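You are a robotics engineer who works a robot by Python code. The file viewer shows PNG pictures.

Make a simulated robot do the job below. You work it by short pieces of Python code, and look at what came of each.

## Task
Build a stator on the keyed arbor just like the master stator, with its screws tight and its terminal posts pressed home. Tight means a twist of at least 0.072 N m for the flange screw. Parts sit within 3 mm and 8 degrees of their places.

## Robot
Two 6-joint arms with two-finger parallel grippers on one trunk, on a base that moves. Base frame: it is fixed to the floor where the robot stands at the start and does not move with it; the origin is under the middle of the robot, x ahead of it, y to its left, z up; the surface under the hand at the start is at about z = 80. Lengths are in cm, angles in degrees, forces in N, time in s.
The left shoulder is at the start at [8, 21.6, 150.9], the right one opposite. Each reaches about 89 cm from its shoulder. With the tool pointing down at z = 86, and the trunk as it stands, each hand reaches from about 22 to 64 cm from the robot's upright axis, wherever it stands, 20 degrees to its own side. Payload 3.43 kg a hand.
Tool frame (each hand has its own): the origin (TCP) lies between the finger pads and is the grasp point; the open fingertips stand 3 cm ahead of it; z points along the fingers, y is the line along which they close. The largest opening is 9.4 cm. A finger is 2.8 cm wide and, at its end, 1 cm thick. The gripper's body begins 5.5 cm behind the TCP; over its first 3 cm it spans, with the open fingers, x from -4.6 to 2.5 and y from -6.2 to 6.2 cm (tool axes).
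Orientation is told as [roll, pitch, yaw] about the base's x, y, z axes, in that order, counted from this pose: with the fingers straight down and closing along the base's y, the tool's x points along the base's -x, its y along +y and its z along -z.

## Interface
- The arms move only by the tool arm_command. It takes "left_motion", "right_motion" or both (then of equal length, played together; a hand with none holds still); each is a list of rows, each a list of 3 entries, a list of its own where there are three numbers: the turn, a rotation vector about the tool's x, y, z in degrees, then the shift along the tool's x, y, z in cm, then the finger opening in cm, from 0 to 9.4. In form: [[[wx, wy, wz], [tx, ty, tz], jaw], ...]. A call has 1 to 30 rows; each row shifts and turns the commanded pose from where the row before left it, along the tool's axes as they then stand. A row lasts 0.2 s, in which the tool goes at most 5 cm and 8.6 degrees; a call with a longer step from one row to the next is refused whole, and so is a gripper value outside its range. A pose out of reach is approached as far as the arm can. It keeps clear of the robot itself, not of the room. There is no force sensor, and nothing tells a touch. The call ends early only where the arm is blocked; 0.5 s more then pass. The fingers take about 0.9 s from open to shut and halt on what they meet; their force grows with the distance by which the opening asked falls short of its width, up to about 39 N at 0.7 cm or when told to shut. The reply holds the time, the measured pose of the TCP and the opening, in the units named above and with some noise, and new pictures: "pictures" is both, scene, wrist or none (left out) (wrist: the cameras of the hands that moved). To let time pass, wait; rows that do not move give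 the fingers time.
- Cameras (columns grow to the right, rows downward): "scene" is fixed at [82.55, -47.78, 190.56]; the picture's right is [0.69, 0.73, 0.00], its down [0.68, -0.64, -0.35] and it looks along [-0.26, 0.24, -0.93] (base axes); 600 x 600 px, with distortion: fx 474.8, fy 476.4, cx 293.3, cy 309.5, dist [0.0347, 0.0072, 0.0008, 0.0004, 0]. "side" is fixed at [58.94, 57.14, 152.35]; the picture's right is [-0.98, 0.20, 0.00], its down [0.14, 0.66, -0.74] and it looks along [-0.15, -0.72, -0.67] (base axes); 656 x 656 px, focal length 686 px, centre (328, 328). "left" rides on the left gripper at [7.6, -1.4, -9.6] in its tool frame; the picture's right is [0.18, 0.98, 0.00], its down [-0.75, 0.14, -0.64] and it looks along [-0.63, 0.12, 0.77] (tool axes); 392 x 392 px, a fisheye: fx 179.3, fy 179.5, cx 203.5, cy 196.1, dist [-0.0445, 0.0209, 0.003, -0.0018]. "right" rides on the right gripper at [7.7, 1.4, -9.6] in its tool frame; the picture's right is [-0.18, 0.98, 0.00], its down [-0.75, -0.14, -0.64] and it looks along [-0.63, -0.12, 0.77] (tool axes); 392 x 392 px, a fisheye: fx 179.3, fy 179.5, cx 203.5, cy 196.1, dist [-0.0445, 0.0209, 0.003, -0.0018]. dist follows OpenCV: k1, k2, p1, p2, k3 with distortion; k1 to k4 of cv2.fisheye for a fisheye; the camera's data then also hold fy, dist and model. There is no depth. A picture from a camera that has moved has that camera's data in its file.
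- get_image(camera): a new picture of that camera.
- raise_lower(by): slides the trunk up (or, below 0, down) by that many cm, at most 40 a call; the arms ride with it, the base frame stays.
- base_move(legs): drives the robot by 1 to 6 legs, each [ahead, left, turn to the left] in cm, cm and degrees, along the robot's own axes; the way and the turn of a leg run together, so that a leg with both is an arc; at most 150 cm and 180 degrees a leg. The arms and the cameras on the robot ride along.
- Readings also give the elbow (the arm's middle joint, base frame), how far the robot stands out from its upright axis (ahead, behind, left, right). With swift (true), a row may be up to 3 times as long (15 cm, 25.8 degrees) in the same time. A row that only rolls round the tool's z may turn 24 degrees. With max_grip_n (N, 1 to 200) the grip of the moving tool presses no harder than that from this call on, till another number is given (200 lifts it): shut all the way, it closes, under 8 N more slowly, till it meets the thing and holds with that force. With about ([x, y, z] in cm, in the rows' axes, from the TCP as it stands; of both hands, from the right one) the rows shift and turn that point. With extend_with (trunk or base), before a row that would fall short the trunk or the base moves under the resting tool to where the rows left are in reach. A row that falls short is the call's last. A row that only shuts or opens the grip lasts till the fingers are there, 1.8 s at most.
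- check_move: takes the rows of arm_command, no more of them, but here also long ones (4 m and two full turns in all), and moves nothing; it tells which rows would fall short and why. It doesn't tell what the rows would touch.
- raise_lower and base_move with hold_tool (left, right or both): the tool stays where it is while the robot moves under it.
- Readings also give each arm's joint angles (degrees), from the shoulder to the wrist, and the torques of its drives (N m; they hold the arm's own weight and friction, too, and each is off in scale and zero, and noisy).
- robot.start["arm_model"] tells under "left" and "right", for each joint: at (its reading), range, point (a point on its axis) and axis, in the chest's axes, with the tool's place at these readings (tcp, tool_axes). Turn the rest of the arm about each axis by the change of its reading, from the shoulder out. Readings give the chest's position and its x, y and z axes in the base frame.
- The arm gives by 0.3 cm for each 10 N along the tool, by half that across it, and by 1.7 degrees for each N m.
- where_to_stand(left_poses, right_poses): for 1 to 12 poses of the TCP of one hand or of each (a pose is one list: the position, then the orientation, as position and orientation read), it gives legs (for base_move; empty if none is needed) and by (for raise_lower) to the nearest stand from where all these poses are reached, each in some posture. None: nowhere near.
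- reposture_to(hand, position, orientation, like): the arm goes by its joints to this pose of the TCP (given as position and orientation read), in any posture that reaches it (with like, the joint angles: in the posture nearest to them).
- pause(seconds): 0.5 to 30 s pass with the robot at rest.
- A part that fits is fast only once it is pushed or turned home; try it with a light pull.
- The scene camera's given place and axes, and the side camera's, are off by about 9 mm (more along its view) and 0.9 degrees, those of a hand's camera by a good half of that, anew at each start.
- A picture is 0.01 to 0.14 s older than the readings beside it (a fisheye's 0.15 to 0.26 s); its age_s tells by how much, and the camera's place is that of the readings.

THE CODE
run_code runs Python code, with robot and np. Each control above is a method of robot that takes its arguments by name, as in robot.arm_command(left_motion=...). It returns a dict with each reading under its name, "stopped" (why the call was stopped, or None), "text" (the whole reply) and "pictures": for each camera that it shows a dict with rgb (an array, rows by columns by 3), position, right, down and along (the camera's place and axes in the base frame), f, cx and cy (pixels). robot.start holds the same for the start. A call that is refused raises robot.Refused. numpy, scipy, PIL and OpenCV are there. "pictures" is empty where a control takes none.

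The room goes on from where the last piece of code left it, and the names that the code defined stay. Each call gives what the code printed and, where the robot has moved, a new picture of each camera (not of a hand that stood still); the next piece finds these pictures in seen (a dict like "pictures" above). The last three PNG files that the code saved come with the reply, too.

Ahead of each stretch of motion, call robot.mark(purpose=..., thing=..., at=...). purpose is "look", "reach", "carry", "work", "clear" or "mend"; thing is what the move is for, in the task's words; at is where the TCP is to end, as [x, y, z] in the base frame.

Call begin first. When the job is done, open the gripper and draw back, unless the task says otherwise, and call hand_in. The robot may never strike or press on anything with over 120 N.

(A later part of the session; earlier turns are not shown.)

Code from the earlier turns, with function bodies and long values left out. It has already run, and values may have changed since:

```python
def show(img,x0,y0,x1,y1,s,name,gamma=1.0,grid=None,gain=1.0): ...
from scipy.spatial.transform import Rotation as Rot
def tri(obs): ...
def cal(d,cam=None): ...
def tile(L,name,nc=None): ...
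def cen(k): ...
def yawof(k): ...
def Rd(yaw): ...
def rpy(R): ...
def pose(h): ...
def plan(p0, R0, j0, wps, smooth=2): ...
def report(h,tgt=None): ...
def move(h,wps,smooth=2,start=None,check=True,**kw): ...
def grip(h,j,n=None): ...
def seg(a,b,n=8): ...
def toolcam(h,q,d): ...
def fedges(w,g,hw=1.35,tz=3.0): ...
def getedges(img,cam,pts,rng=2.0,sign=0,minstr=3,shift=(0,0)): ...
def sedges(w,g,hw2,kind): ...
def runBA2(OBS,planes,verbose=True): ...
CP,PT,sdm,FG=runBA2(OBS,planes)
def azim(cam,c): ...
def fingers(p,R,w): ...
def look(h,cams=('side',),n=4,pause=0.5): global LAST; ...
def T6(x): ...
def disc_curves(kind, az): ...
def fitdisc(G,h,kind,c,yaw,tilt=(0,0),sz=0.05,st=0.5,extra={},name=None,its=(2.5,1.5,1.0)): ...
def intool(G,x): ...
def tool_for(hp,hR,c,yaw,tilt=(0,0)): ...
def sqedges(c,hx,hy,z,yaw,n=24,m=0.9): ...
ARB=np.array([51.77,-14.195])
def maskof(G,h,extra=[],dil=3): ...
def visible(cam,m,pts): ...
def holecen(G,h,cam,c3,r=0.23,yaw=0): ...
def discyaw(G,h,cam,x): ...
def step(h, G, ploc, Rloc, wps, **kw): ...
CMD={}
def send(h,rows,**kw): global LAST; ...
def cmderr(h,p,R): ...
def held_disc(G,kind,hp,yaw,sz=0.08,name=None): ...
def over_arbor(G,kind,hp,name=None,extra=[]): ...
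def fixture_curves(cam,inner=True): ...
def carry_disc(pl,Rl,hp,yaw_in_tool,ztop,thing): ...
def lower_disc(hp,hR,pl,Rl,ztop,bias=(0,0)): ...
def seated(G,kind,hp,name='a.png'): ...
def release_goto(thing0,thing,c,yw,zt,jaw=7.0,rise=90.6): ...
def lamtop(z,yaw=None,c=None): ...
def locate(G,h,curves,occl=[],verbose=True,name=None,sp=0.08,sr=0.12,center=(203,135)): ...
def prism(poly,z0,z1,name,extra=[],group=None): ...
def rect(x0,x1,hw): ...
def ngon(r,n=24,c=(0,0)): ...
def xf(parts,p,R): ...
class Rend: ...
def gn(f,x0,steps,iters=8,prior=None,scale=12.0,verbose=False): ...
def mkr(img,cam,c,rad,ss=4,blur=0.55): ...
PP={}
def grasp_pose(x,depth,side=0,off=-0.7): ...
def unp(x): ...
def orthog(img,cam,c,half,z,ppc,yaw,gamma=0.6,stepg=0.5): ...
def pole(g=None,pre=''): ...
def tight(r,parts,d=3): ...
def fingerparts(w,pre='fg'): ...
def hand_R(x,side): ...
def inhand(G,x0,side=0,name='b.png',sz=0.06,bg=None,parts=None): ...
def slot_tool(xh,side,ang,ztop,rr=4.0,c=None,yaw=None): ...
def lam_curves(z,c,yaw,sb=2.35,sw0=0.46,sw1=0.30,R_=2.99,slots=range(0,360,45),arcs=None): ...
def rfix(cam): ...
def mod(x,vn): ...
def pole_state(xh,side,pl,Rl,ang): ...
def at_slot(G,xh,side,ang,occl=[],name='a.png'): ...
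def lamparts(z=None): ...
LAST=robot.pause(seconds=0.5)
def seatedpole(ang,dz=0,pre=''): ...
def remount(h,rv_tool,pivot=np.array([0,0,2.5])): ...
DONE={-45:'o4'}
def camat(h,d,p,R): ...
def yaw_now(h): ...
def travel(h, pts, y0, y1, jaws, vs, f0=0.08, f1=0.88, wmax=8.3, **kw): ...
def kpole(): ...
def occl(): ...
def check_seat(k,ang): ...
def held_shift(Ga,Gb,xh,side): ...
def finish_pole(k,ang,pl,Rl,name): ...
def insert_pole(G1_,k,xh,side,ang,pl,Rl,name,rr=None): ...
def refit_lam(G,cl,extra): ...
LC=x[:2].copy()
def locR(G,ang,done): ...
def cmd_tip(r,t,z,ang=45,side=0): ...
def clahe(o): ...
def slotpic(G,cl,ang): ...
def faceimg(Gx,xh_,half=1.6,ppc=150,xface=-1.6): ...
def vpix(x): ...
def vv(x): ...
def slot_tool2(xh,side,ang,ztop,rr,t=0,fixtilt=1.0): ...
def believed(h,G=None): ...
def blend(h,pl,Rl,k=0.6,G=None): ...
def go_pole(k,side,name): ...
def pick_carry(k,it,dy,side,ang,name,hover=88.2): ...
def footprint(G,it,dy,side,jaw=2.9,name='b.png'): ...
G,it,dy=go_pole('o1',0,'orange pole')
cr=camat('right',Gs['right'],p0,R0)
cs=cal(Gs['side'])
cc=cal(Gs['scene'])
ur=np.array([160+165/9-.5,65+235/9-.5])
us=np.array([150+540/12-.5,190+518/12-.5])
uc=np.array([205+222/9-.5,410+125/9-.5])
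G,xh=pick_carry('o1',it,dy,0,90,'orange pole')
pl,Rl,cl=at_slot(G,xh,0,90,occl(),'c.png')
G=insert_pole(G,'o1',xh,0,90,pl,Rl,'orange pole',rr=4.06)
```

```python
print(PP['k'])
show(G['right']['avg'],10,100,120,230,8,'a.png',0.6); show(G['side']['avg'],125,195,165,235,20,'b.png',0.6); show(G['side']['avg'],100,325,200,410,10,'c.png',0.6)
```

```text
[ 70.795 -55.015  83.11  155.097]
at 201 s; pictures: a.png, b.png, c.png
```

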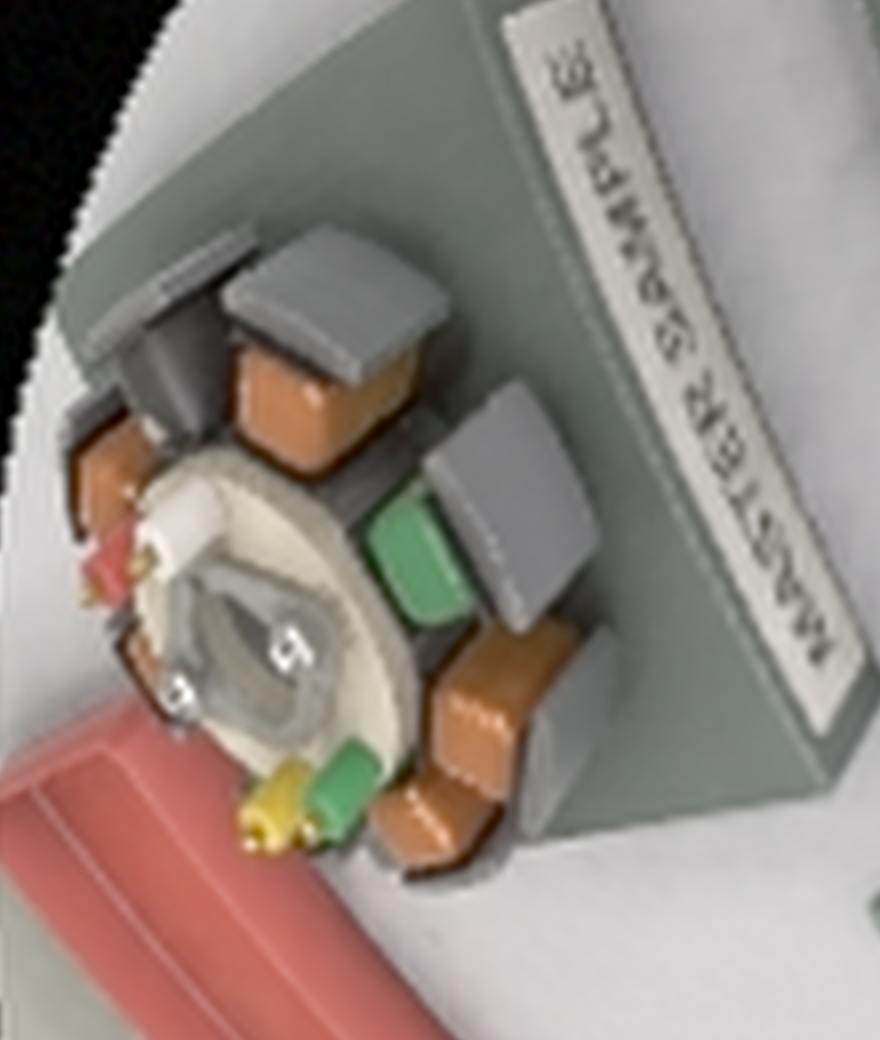

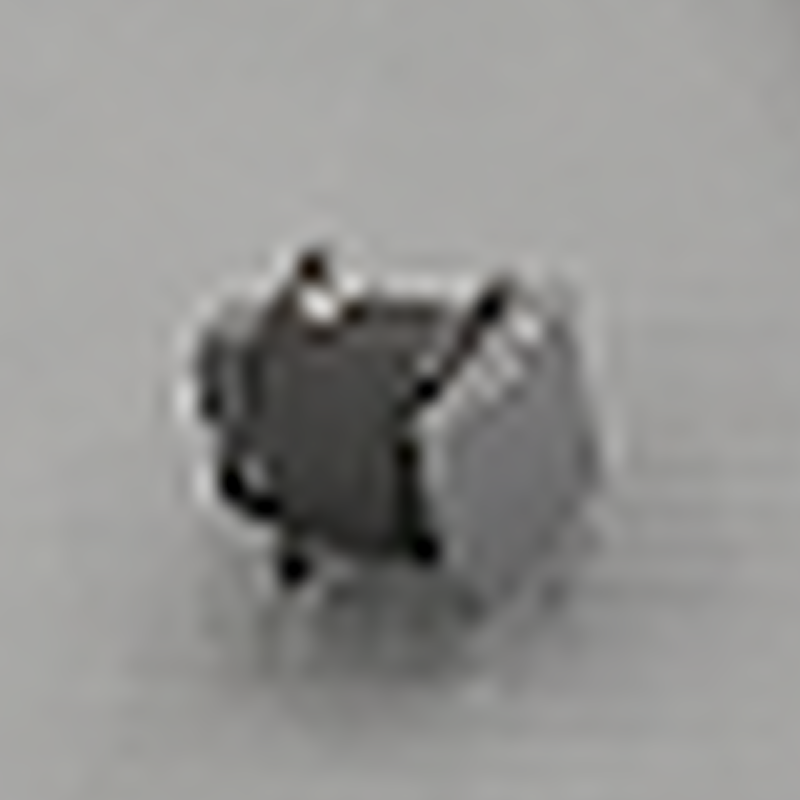

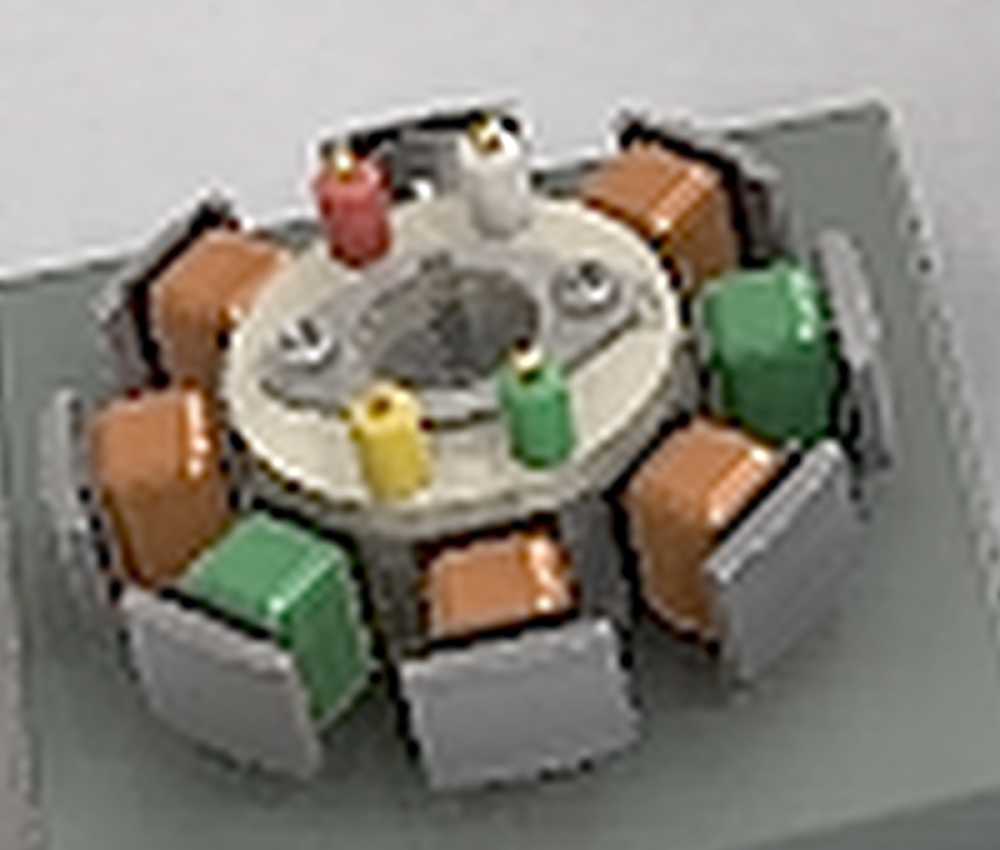

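```python
G,it,dy=go_pole('k',180,'black pole'); footprint(G,it,dy,180)
```

```text
t 204.9 right pose [ 71.362 -55.342  87.058] [ -0.06   0.11 -25.06] read [71.32, -55.45, 87.02] [-0.1, -0.1, -25.0] w 3.14 err [ 0.023 -0.074  0.148]
   q [19.7, 19.4, 0.0, 67.6, -0.1, -87.1, 17.3] tq [-0.51, 15.67, -0.11, 7.04, -0.41, 0.04, 0.21] chest [12.53, -29.74, 145.83]
look t 205.4 right [ 71.343 -55.317  87.063] [ -0.07   0.07 -24.99] w 3.14 tq [-0.17, 15.53, -0.06, 6.95, -0.32, -0.02, 0.26]
   actual-cmd [-0.018 -0.101  0.216] [-0.11  0.09 -0.04]
gn it 3 rms 7.38
pole [ 70.705 -55.194 154.928] was [ 70.795 -55.015  83.11  155.097] in tool [ 0.621 -0.137  3.93 ] dyaw -0.15228176539426386
at 205 s; pictures: scene, right, side, a.png, b.png
```

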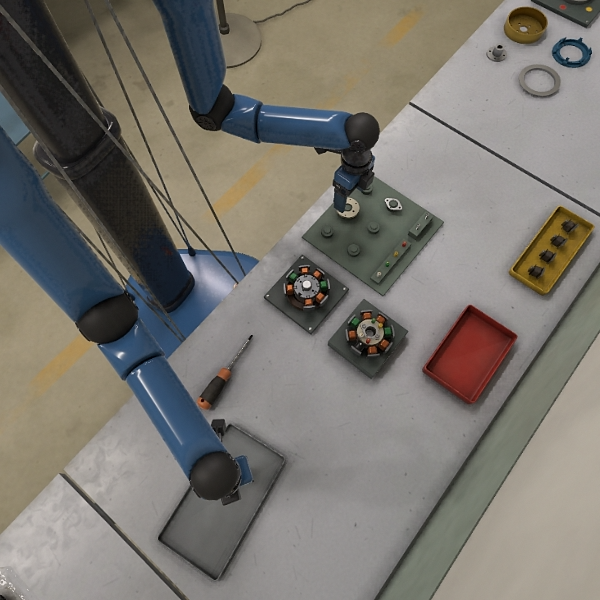

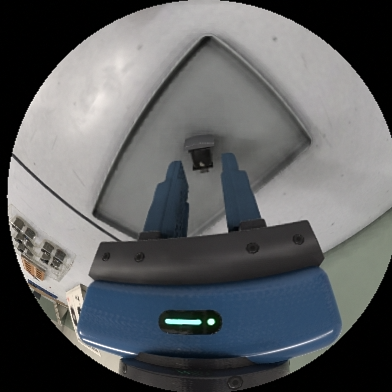

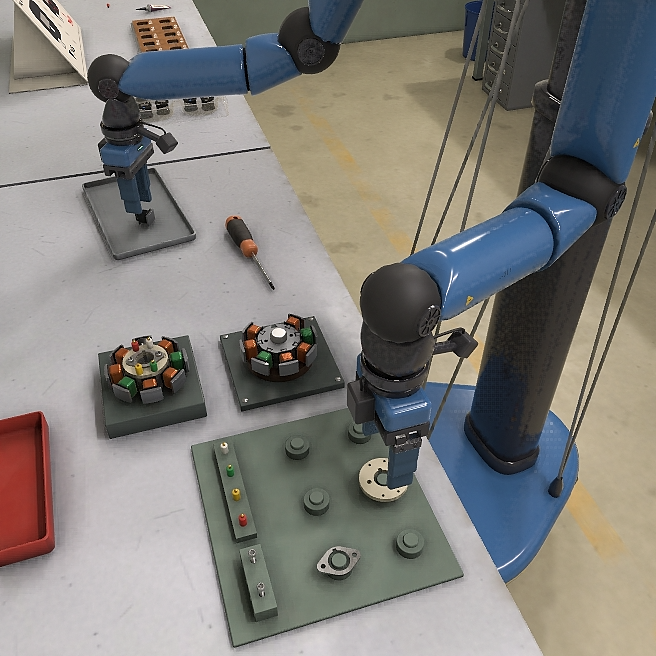

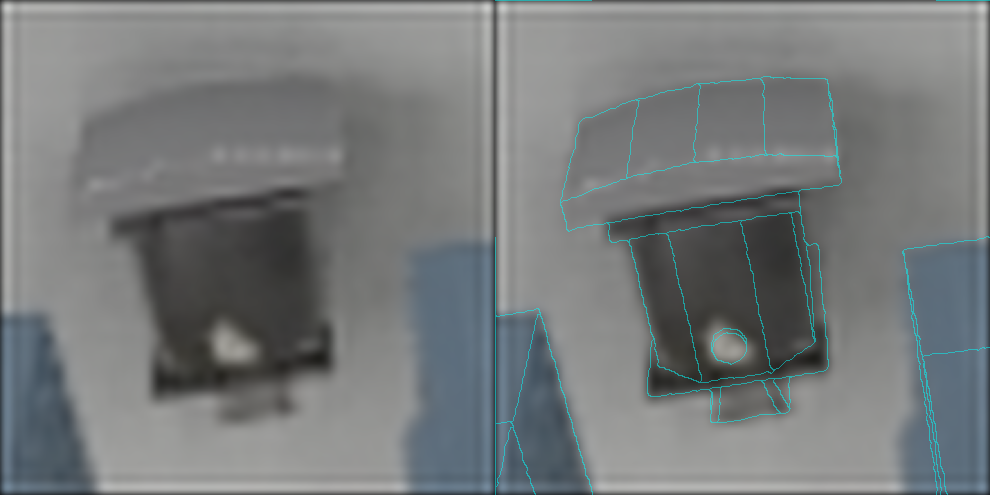

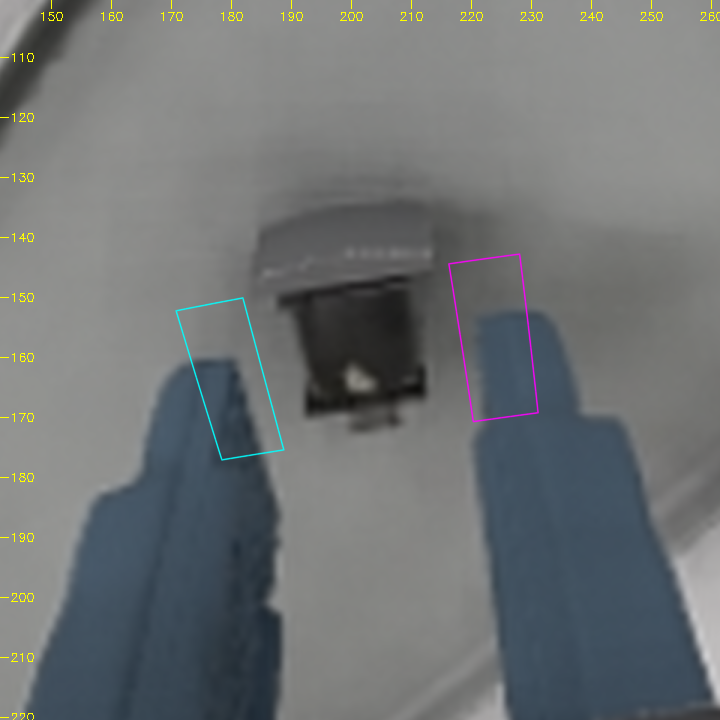

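```python
G,xh=pick_carry('k',it,dy,180,270,'black pole'); pl,Rl,cl=at_slot(G,xh,180,270,occl(),'c.png')
```

```text
t 206.7 right pose [ 71.272 -55.297  85.327] [ -0.11   0.05 -25.  ] read [71.13, -55.45, 85.3] [-0.2, 0.0, -24.9] w 2.76 err [0.022 0.15  0.017]
   q [19.7, 19.7, 0.0, 64.0, -0.1, -83.8, 17.2] tq [-0.14, 15.54, 0.01, 6.97, -0.33, -0.04, 0.26] chest [12.54, -29.74, 145.83]
t 207.9 right pose [ 71.215 -55.541  85.236] [ -0.09   0.12 -24.85] read [71.16, -55.48, 85.27] [0.0, 0.2, -25.0] w 1.84 
   q [19.8, 19.8, 0.0, 63.8, -0.1, -83.7, 17.2] tq [-0.28, 16.52, -0.15, 6.47, -0.31, 0.05, 0.28] chest [12.53, -29.74, 145.83]
look t 208.4 right [ 71.229 -55.532  85.229] [ -0.09   0.1  -24.85] w 1.8 tq [-0.26, 16.4, -0.08, 6.69, -0.34, 0.06, 0.26]
hand z [85.407 85.38  85.309 85.35 ] 85.30985540245594 -> in hand 2.2411811729858897
gn it 5 rms 4.12
in hand [ 0.447 -0.025  2.231  0.099 -0.232 -1.212]
t 212.8 right pose [ 52.144 -17.75   90.211] [-0.19  0.03 96.34] read [52.25, -17.76, 90.15] [-0.2, -0.1, 96.3] w 1.8 err [-0.051  0.061 -0.192]
   q [-36.9, 9.2, 0.0, 87.5, -0.1, -96.6, -47.4] tq [0.0, 13.31, -0.1, 7.14, -0.33, 0.0, 0.25] chest [12.54, -29.73, 145.83]
look t 213.3 right [ 52.139 -17.76   90.231] [-0.19  0.03 96.29] w 1.8 tq [-0.43, 13.14, 0.03, 7.27, -0.34, 0.0, 0.26]
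locate [ 0.054  0.006  0.02  -0.008  0.033  0.015] n 64 of 64 med 0.1
   actual-cmd [-0.001  0.057 -0.151] [-0.01 -0.16 -0.08]
pole (by its dovetail end) r,t,ztop [ 4.015  0.019 88.048] tilt/yaw [-0.08  1.18 -0.08]
at 213 s; pictures: scene, right, side, b.png, c.png
```

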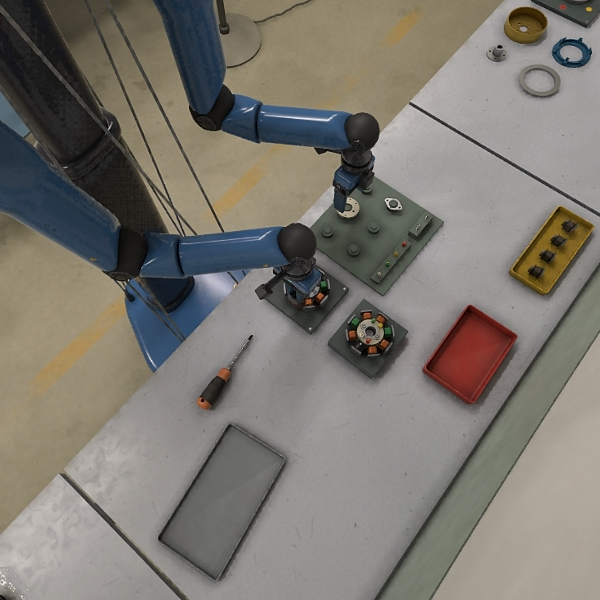

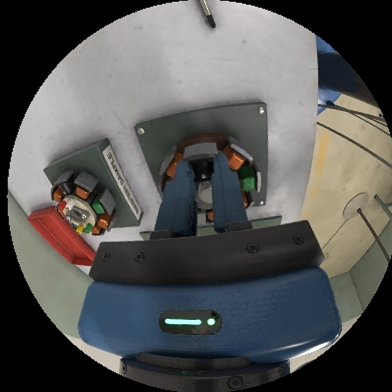

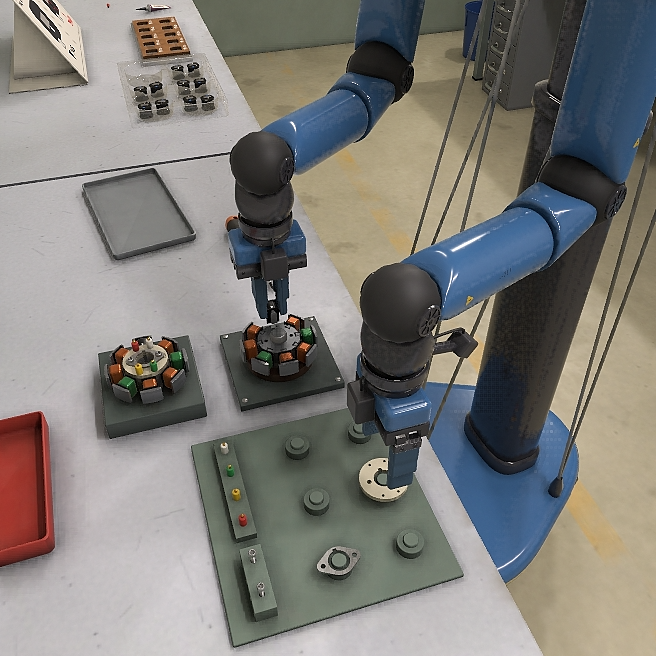

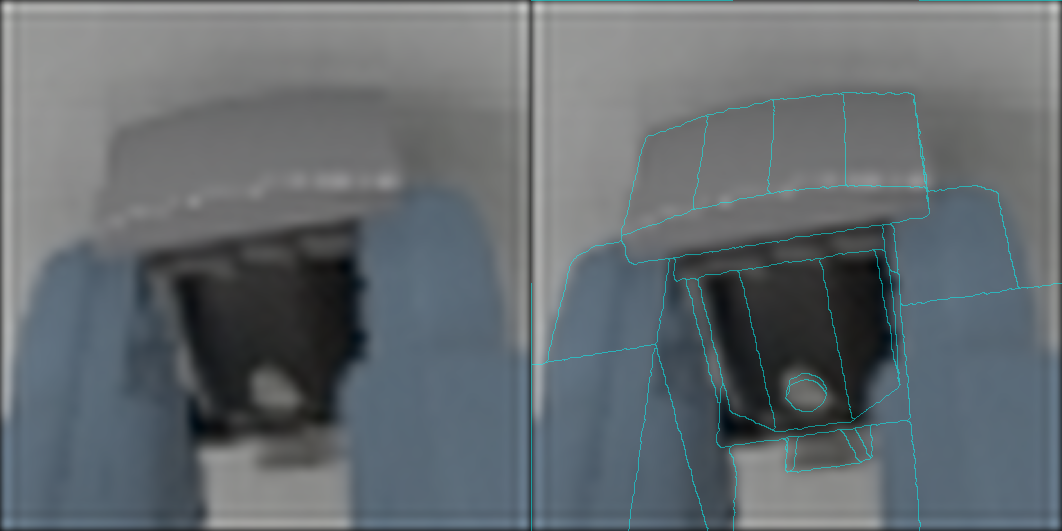

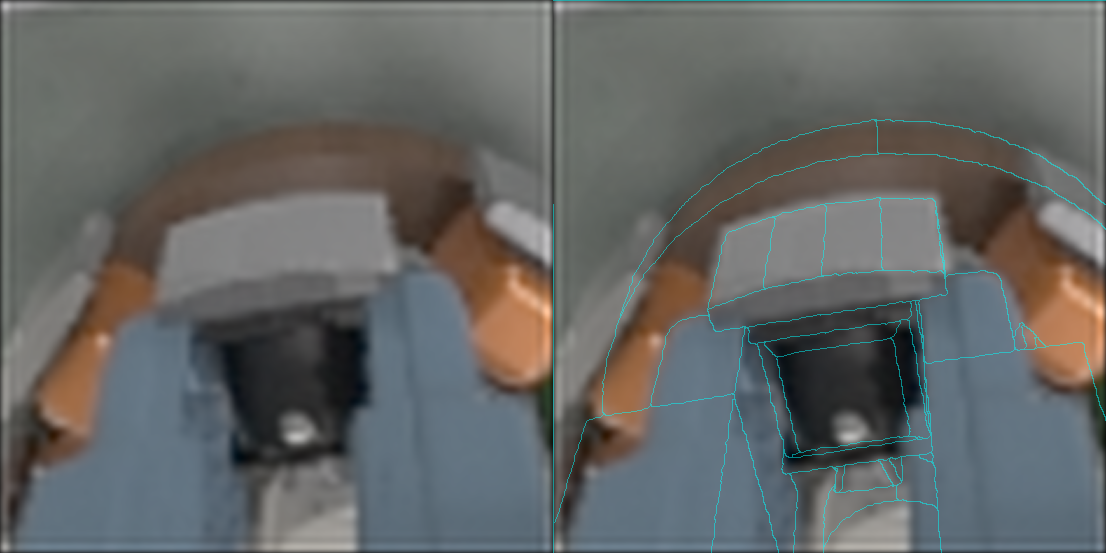

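```python
xh2=inhand(G,xh,180,'a.png',sz=0.012,parts=kpole()); pole_state(xh2,180,pl,Rl,270); print(held_shift(GGRIP,G,xh,180))
```

```text
gn it 2 rms 5.54
in hand [ 0.465 -0.019  2.216 -0.512 -0.893  0.351]
pole (by its dovetail end) r,t,ztop [ 4.098 -0.029 88.027] tilt/yaw [-0.74 -0.38  0.53]
held shift px -0.25 mismatch 0.385
-0.25
at 213 s; pictures: a.png
```

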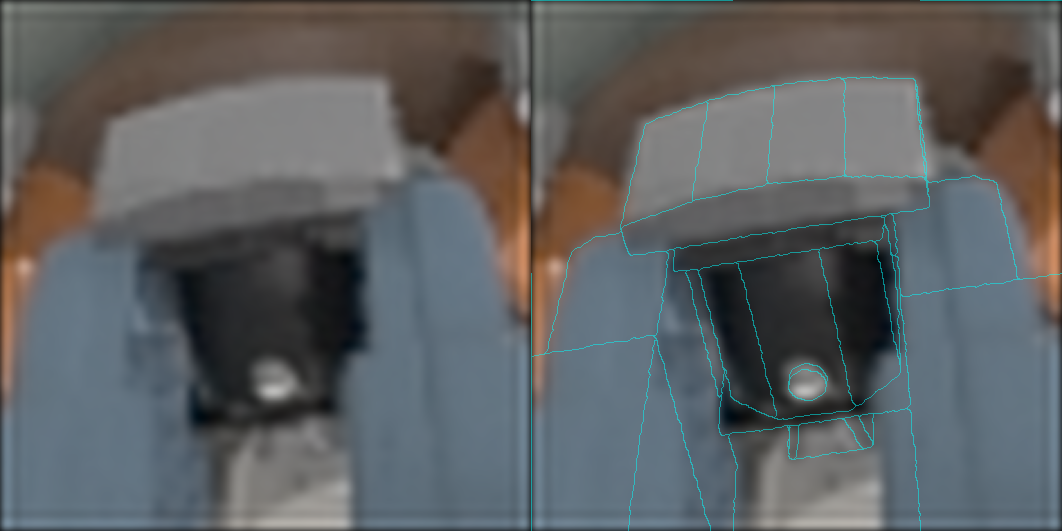

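```python
xh=(xh+xh2)/2; G=insert_pole(G,'k',xh,180,270,pl,Rl,'black pole',rr=4.06)
```

```text
t 215.2 right pose [ 52.201 -17.869  89.302] [-0.12  0.   96.18] read [52.24, -17.96, 89.29] [-0.2, -0.1, 96.2] w 1.8 err [-0.007 -0.111  0.029]
   q [-36.8, 9.2, 0.0, 85.8, -0.1, -94.9, -47.4] tq [-0.18, 13.05, 0.01, 7.29, -0.35, 0.03, 0.26] chest [12.53, -29.72, 145.83]
look t 215.7 right [ 52.202 -17.87   89.312] [-0.12  0.01 96.18] w 1.8 tq [-0.19, 12.77, -0.17, 6.97, -0.35, -0.07, 0.28]
locate [ 0.009  0.088 -0.009 -0.015  0.002  0.122] n 62 of 62 med 0.11
   actual-cmd [ 0.003 -0.024  0.029] [-0.03 -0.1   0.13]
pole (by its dovetail end) r,t,ztop [ 4.086  0.006 87.089] tilt/yaw [-0.45  0.4   0.22]
held shift px 0.0 mismatch 0.039
t 216.9 right pose [ 52.128 -17.949  88.493] [-0.12  0.07 96.29] read [52.01, -17.91, 88.51] [-0.1, 0.0, 96.2] w 1.8 err [-0.081 -0.184 -0.087]
   q [-36.8, 9.3, 0.0, 84.5, -0.1, -93.7, -47.4] tq [-0.21, 13.6, 0.06, 6.98, -0.37, 0.11, 0.26] chest [12.53, -29.73, 145.83]
t 217.8 right pose [ 52.147 -17.927  88.464] [-0.12  0.06 96.29] read [52.03, -17.9, 88.48] [-0.1, 0.0, 96.2] w 2.67 
   q [-36.8, 9.4, 0.0, 84.4, -0.1, -93.6, -47.5] tq [-0.21, 13.27, -0.08, 6.95, -0.37, -0.04, 0.26] chest [12.52, -29.73, 145.84]
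look t 218.3 right [ 52.147 -17.929  88.463] [-0.11  0.07 96.29] w 2.67 tq [-0.32, 12.9, -0.19, 6.88, -0.33, 0.01, 0.28]
locate [ 0.099  0.15   0.117  0.047 -0.014 -0.001] n 59 of 59 med 0.11
   actual-cmd [ 0.037 -0.013  0.   ] [-0.07 -0.05  0.11]
seat dz -0.2 [5.37 5.58 5.8  5.94 6.02 6.12 6.15 6.24 6.34 6.44 6.48 6.48 6.61 6.74 6.96]
at 218 s; pictures: scene, right, side, b.png, a.png
```

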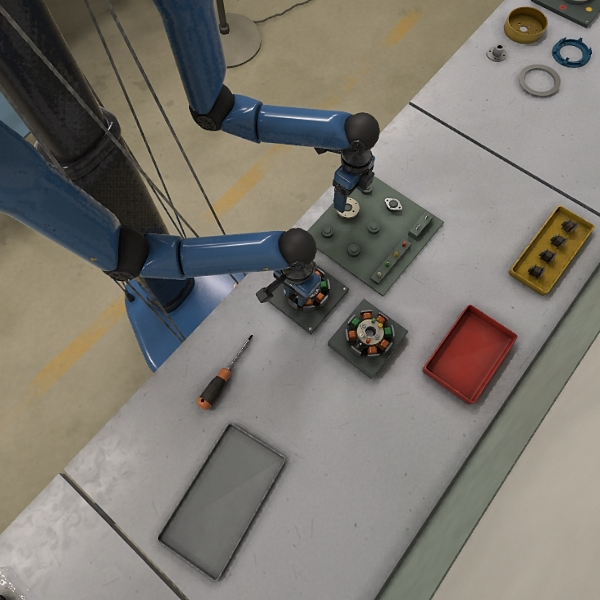

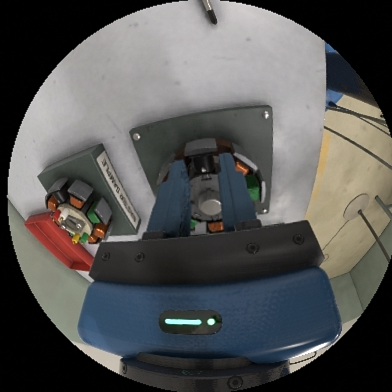

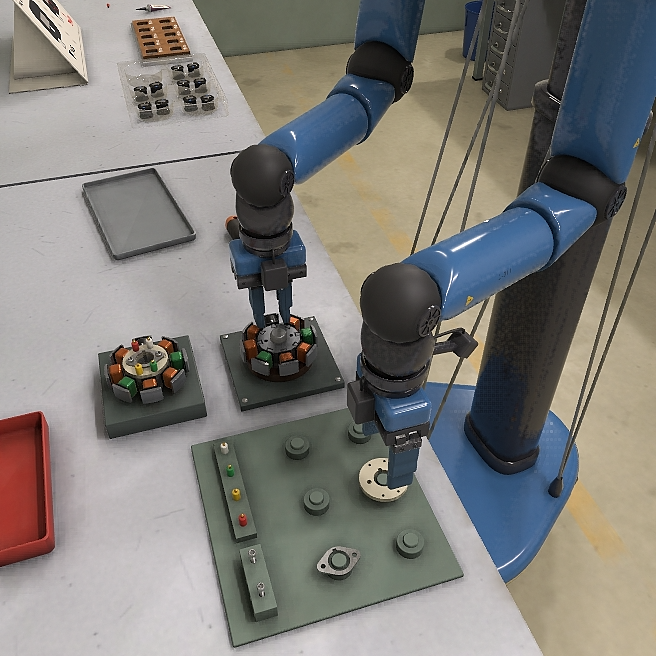

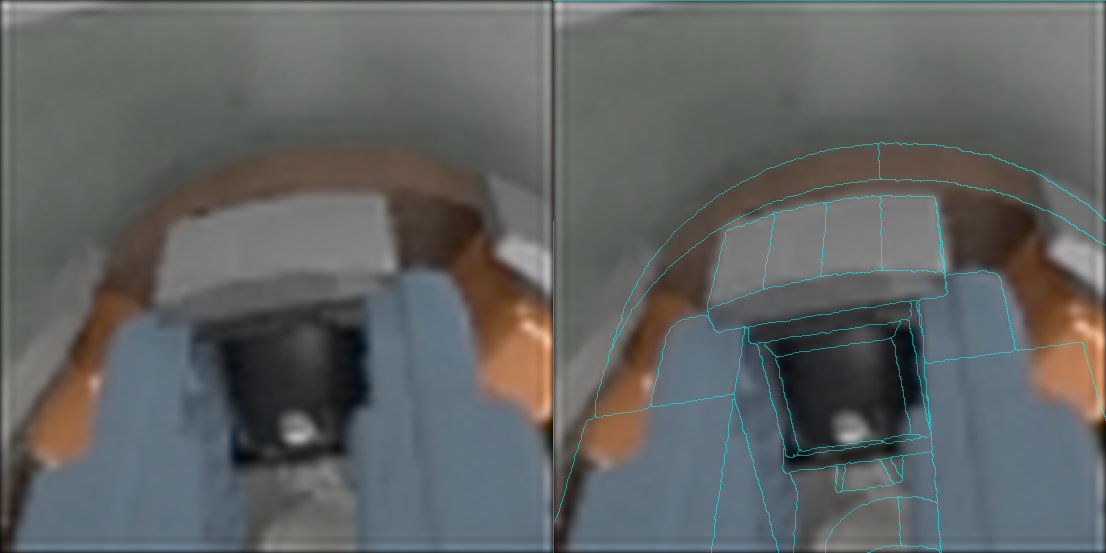

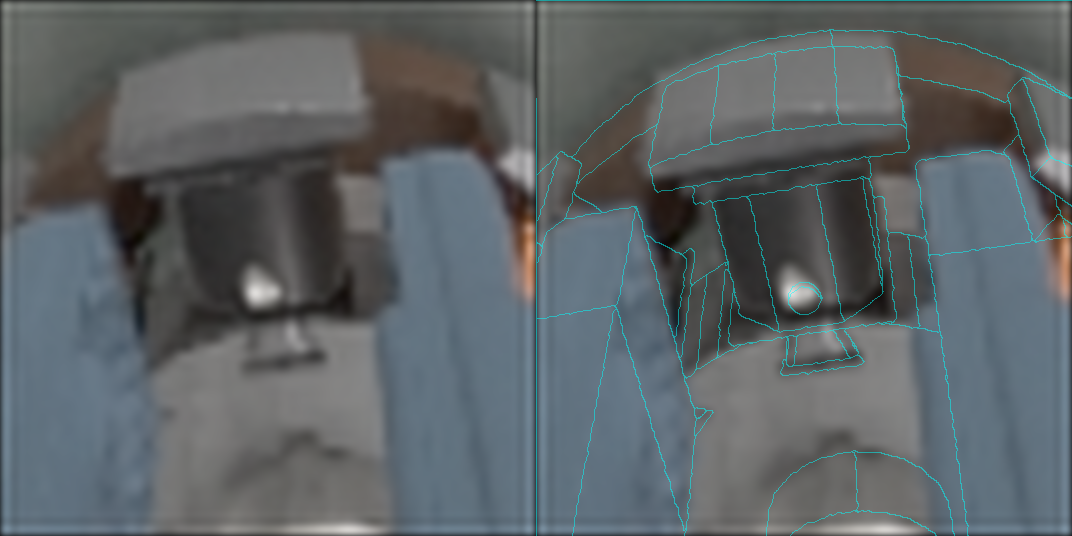

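```python
print(PT['T'] if 'T' in PT else PT)
for p,y in [((57,-34.5,88.5),14),((57,-34.5,90),14),((56,-34.5,88),20),((55,-34.5,88),25)]:
    c=camat('right',G['right'],np.array(p),Rd(y)); print(p,y,c.proj(np.array([[*ARB,86.0],[ARB[0]+3,ARB[1],86],[ARB[0]-3,ARB[1],86],[*ARB,90]])).round(0).tolist())
```

```text
{'Af': array([45.442,  1.66 , 82.575]), 'An': array([41.769,  1.27 , 82.573]), 'Bf': array([53.842,  2.668, 82.566]), 'Bn': array([50.2  ,  2.03 , 82.576]), 'Cf': array([43.659, 18.364, 82.569]), 'Cn': array([39.968, 18.228, 82.574]), 'Ff': array([52.045, 19.527, 82.182]), 'Fn': array([48.418, 18.873, 82.172]), 'Pf': array([52.971, 10.722, 82.471]), 'Pn': array([49.27 , 10.822, 82.458]), 'T1': array([42.014,  7.505, 82.48 ]), 'T2': array([43.91 ,  7.705, 82.471]), 'T3': array([41.519, 12.069, 82.468]), 'T4': array([43.414, 12.259, 82.46 ]), 'Tf': array([44.548, 10.07 , 82.459]), 'Tn': array([40.873,  9.685, 82.457]), 'a1': array([ 45.79 , -21.543,  81.381]), 'a2': array([44.369, -8.243, 81.391]), 'a3': array([57.649, -6.872, 81.389]), 'a4': array([ 59.068, -20.14 ,  81.389]), 'atop': array([ 51.719, -14.151,  86.233]), 'k1': array([63.072, -6.063, 82.947]), 'k2': array([ 64.535, -19.838,  82.94 ]), 'k3': array([75.747, -4.657, 82.932]), 'k4': array([ 77.2  , -18.61 ,  82.922]), 'kdot': array([ 71.128, -55.479,  83.174]), 'm1': array([39.767, -3.921, 80.527]), 'm2': array([36.906, 22.694, 80.537]), 'm3': array([62.483, 25.441, 80.537]), 'm4': array([65.313, -1.152, 80.521]), 'ring': array([ 51.789, -14.206,  82.769]), 'sdhole': array([ 54.48 , -49.355,  83.213]), 'sdtip': array([ 50.319, -30.935,  80.584]), 'sh': array([ 51.765, -14.208,  82.457]), 't1': array([ 62.175, -48.38 ,  80.894]), 't4': array([ 68.961, -73.861,  80.969])}
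(57, -34.5, 88.5) 14 [[383.0, 154.0], [373.0, 175.0], [393.0, 131.0], [406.0, 174.0]]
(57, -34.5, 90) 14 [[375.0, 148.0], [366.0, 168.0], [384.0, 126.0], [397.0, 166.0]]
(56, -34.5, 88) 20 [[376.0, 179.0], [364.0, 198.0], [388.0, 158.0], [396.0, 201.0]]
(55, -34.5, 88) 25 [[365.0, 196.0], [352.0, 213.0], [378.0, 178.0], [382.0, 219.0]]
at 218 s; pictures: none, as the robot has not moved
```

```python
pk=np.array([55,-32.5,88.0]); tilt=np.radians(20)*np.array([np.cos(np.radians(20)),np.sin(np.radians(20)),0])
c=camat('right',G['right'],pk,Rot.from_rotvec(tilt).as_matrix()@Rd(20)); print(c.pos,c.proj(np.array([[*ARB,86.0],[ARB[0]+3,ARB[1],86],[ARB[0]-3,ARB[1],86],[*ARB,90]])).round(0).tolist())
robot.mark(purpose='clear',thing='black pole',at=pk.tolist())
p0=CMD['right'][0]
travel('right',[np.r_[p0[:2],90.4],np.r_[p0[0]+.5,p0[1]-3,91.0],[54.5,-30,89.5],pk],yaw_now('right'),20,[None]*4,[1.3,2.5,3,2],tilt=tilt)
GR=look('right',('side','scene'),n=6)
G=look('left',(),n=6,pause=0)
x=fitdisc(G,'left','T',cen('T'),yawof('T'),name='a.png'); print(x,cen('T'),yawof('T')); print(discyaw(G,'left',cal(G['left']),x)); print(CMD['left'][0],rpy(CMD['left'][1]))
show(GR['right']['avg'],270,120,370,240,8,'b.png',0.6); show(GR['side']['avg'],230,300,330,395,10,'c.png',0.6)
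```

```text
[ 48.242 -37.073  97.7  ] [[329.0, 156.0], [321.0, 176.0], [336.0, 136.0], [352.0, 171.0]]
t 221.6 right pose [ 54.953 -32.573  88.012] [20.01 -0.02 20.08] read [54.85, -32.6, 87.89] [20.0, -0.2, 20.1] w 2.67 err [-0.047 -0.073  0.012]
   q [-4.9, -2.5, 0.0, 95.1, 20.0, -93.5, -2.1] tq [-0.71, 9.0, -0.04, 7.02, -0.03, 0.06, 0.27] chest [12.52, -29.74, 145.83]
look t 222.1 right [ 54.947 -32.545  88.019] [19.9  -0.02 20.12] w 2.67 tq [-0.38, 9.45, -0.07, 6.97, 0.02, -0.02, 0.3]
look t 222.1 left [42.659  9.759 89.322] [0.02 0.29 6.27] w 6.99 tq [-0.06, 6.41, 0.85, 7.92, -0.09, 0.08, 0.04]
[42.692  9.842 82.394  5.841 -0.189 -0.052  0.004 -0.002] [42.71   9.878 82.458] 5.989591541654626
(np.float64(5.733253717751353), array([42.684,  9.833]), np.float64(3.6971144984011346))
[42.71   9.878 89.5  ] [-0.    0.    5.99]
at 222 s; pictures: scene, right, side, a.png, b.png, c.png
```

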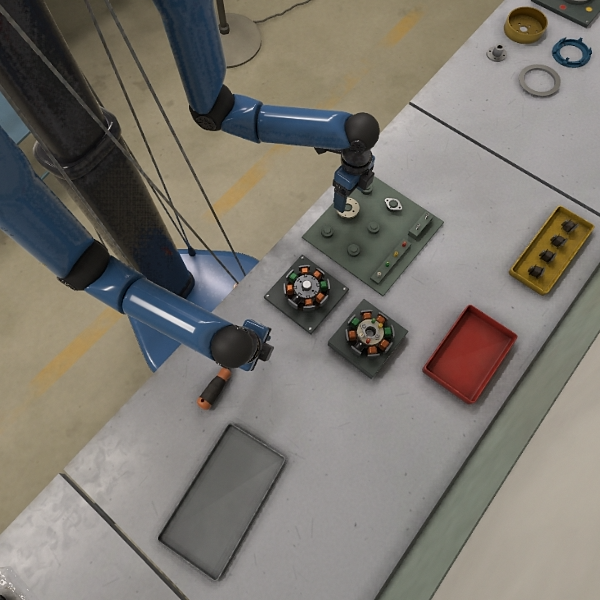

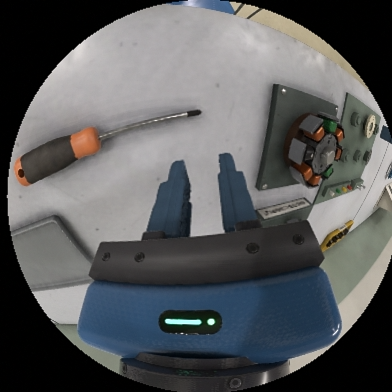

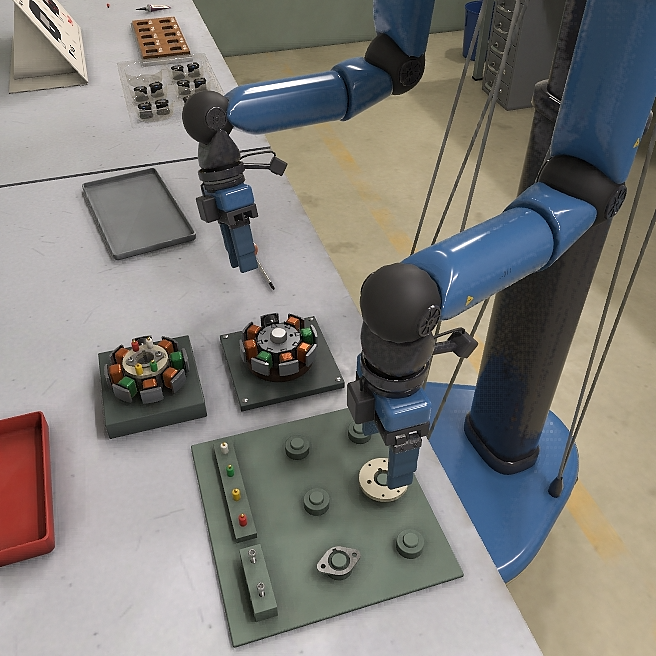

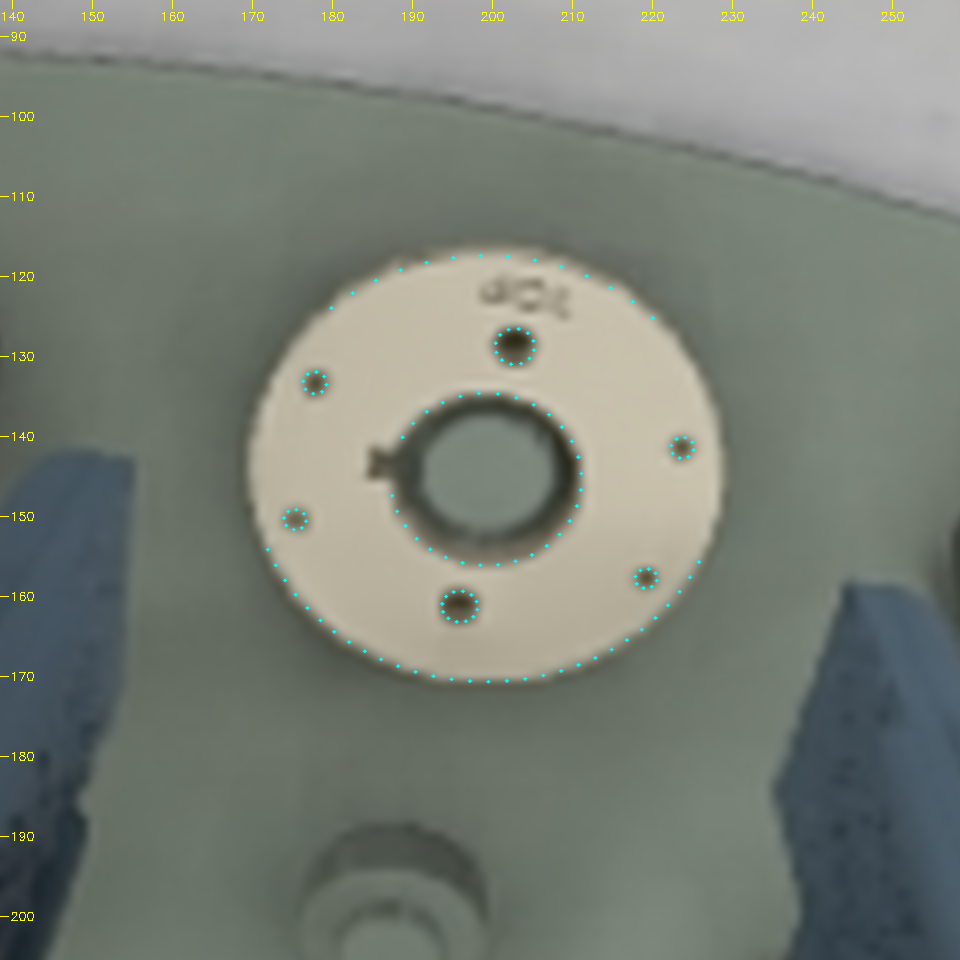

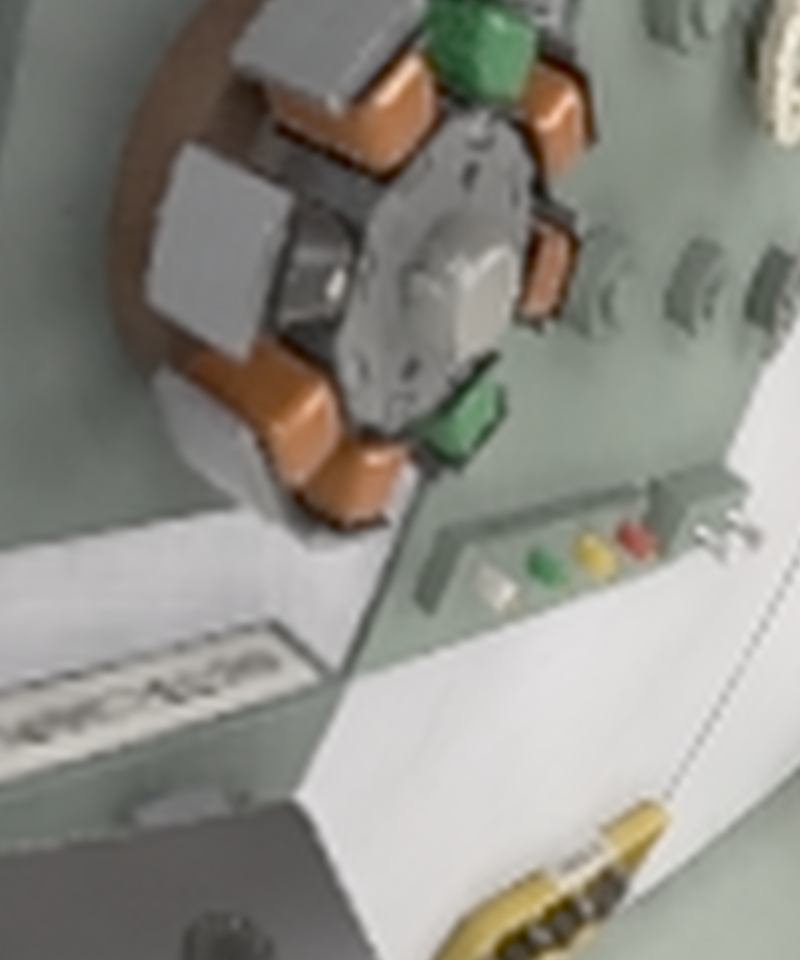

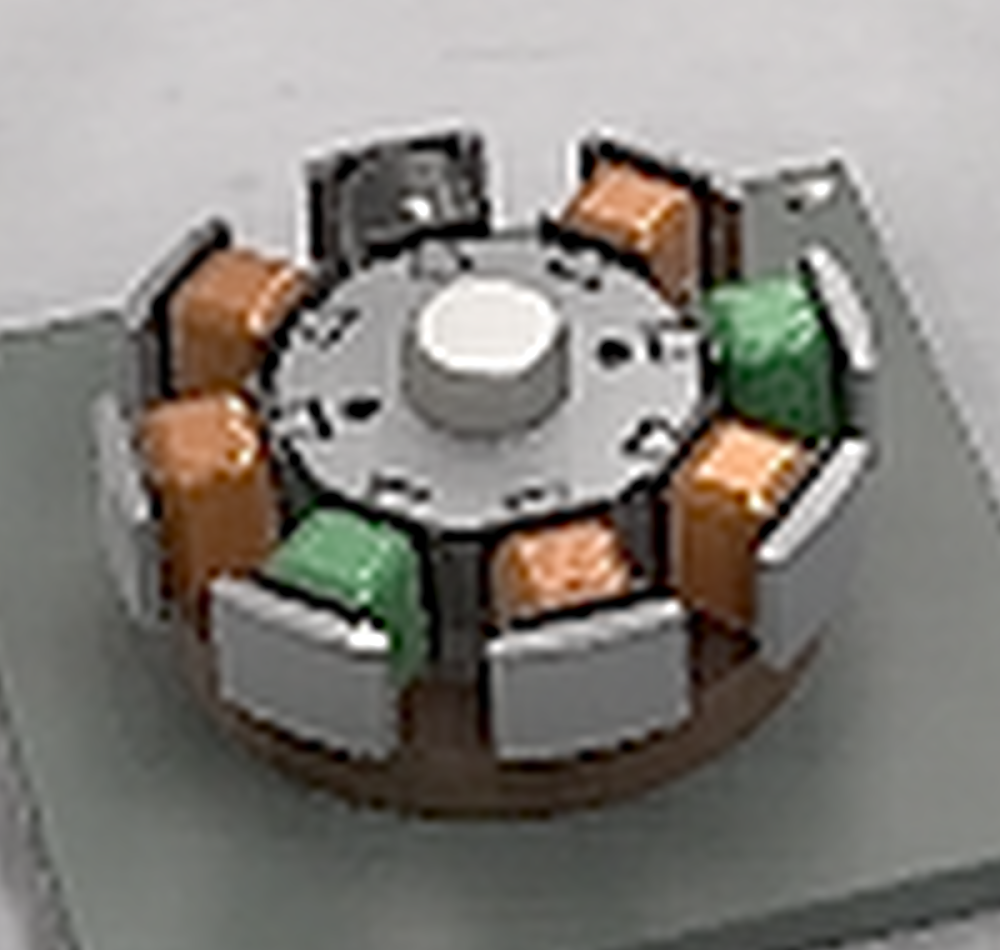

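```python
r=mkr(GR['side']['avg'],cal(GR['side']),np.r_[LC,84.5],6.5,4,0.35); r.lines=True
tile(r.pic(lamparts()+[q for a in DONE for q in seatedpole(a,pre='n%d'%a)],6,0.6),'c.png')
CMD['left']=(np.array([42.69,9.83,89.44]),Rd(6.15))
pt=np.r_[cen('T')[:2],85.06]
robot.mark(purpose='reach',thing='terminal board',at=pt.tolist())
pa,_=move('left',[(pt+[0,0,1.0],Rd(5.9),6.9,1.8),(pt,None,6.8,1.0)],smooth=1,start=CMD['left']); za=LAST['left_position'][2]
grip('left',0.0,15)
G=look('left',(),n=6); print('z',pa[2],za,G['p'][2],LAST['left_position'][2])
x,hp,hR=held_disc(G,'T',np.array([0,0,2.6]),5.9,name='a.png'); print(x)
```

```text
t 223.8 left pose [42.702  9.942 85.017] [-0.18  0.52  5.81] read [42.46, 9.88, 85.12] [-0.1, 0.4, 5.9] w 6.78 err [-0.008  0.065 -0.043]
   q [20.1, -5.9, 0.0, 95.8, -0.1, -90.3, -26.3] tq [-0.16, 6.61, 0.81, 7.57, -0.12, 0.15, 0.0] chest [12.53, -29.73, 145.83]
t 224.7 left pose [42.729  9.945 85.046] [-0.16  0.53  5.81] read [42.48, 9.88, 85.15] [-0.1, 0.4, 5.9] w 5.86 
   q [20.1, -5.8, 0.0, 95.8, -0.1, -90.3, -26.3] tq [-0.04, 6.56, 0.62, 7.22, -0.16, 0.19, 0.05] chest [12.51, -29.76, 145.84]
look t 225.2 left [42.735  9.94  85.044] [-0.14  0.55  5.82] w 5.85 tq [-0.03, 5.83, 0.67, 7.62, -0.08, 0.15, 0.01]
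z 85.01695341841287 85.12 85.04363087591263 85.15
held [-0.085 -0.002  2.683] [0.15 0.53 0.  ] holes 3.727 [-0.013 -0.002]
[42.796  9.938 82.36   5.817 -0.287  0.024  0.004  0.003]
at 225 s; pictures: scene, left, side, c.png, a.png
```

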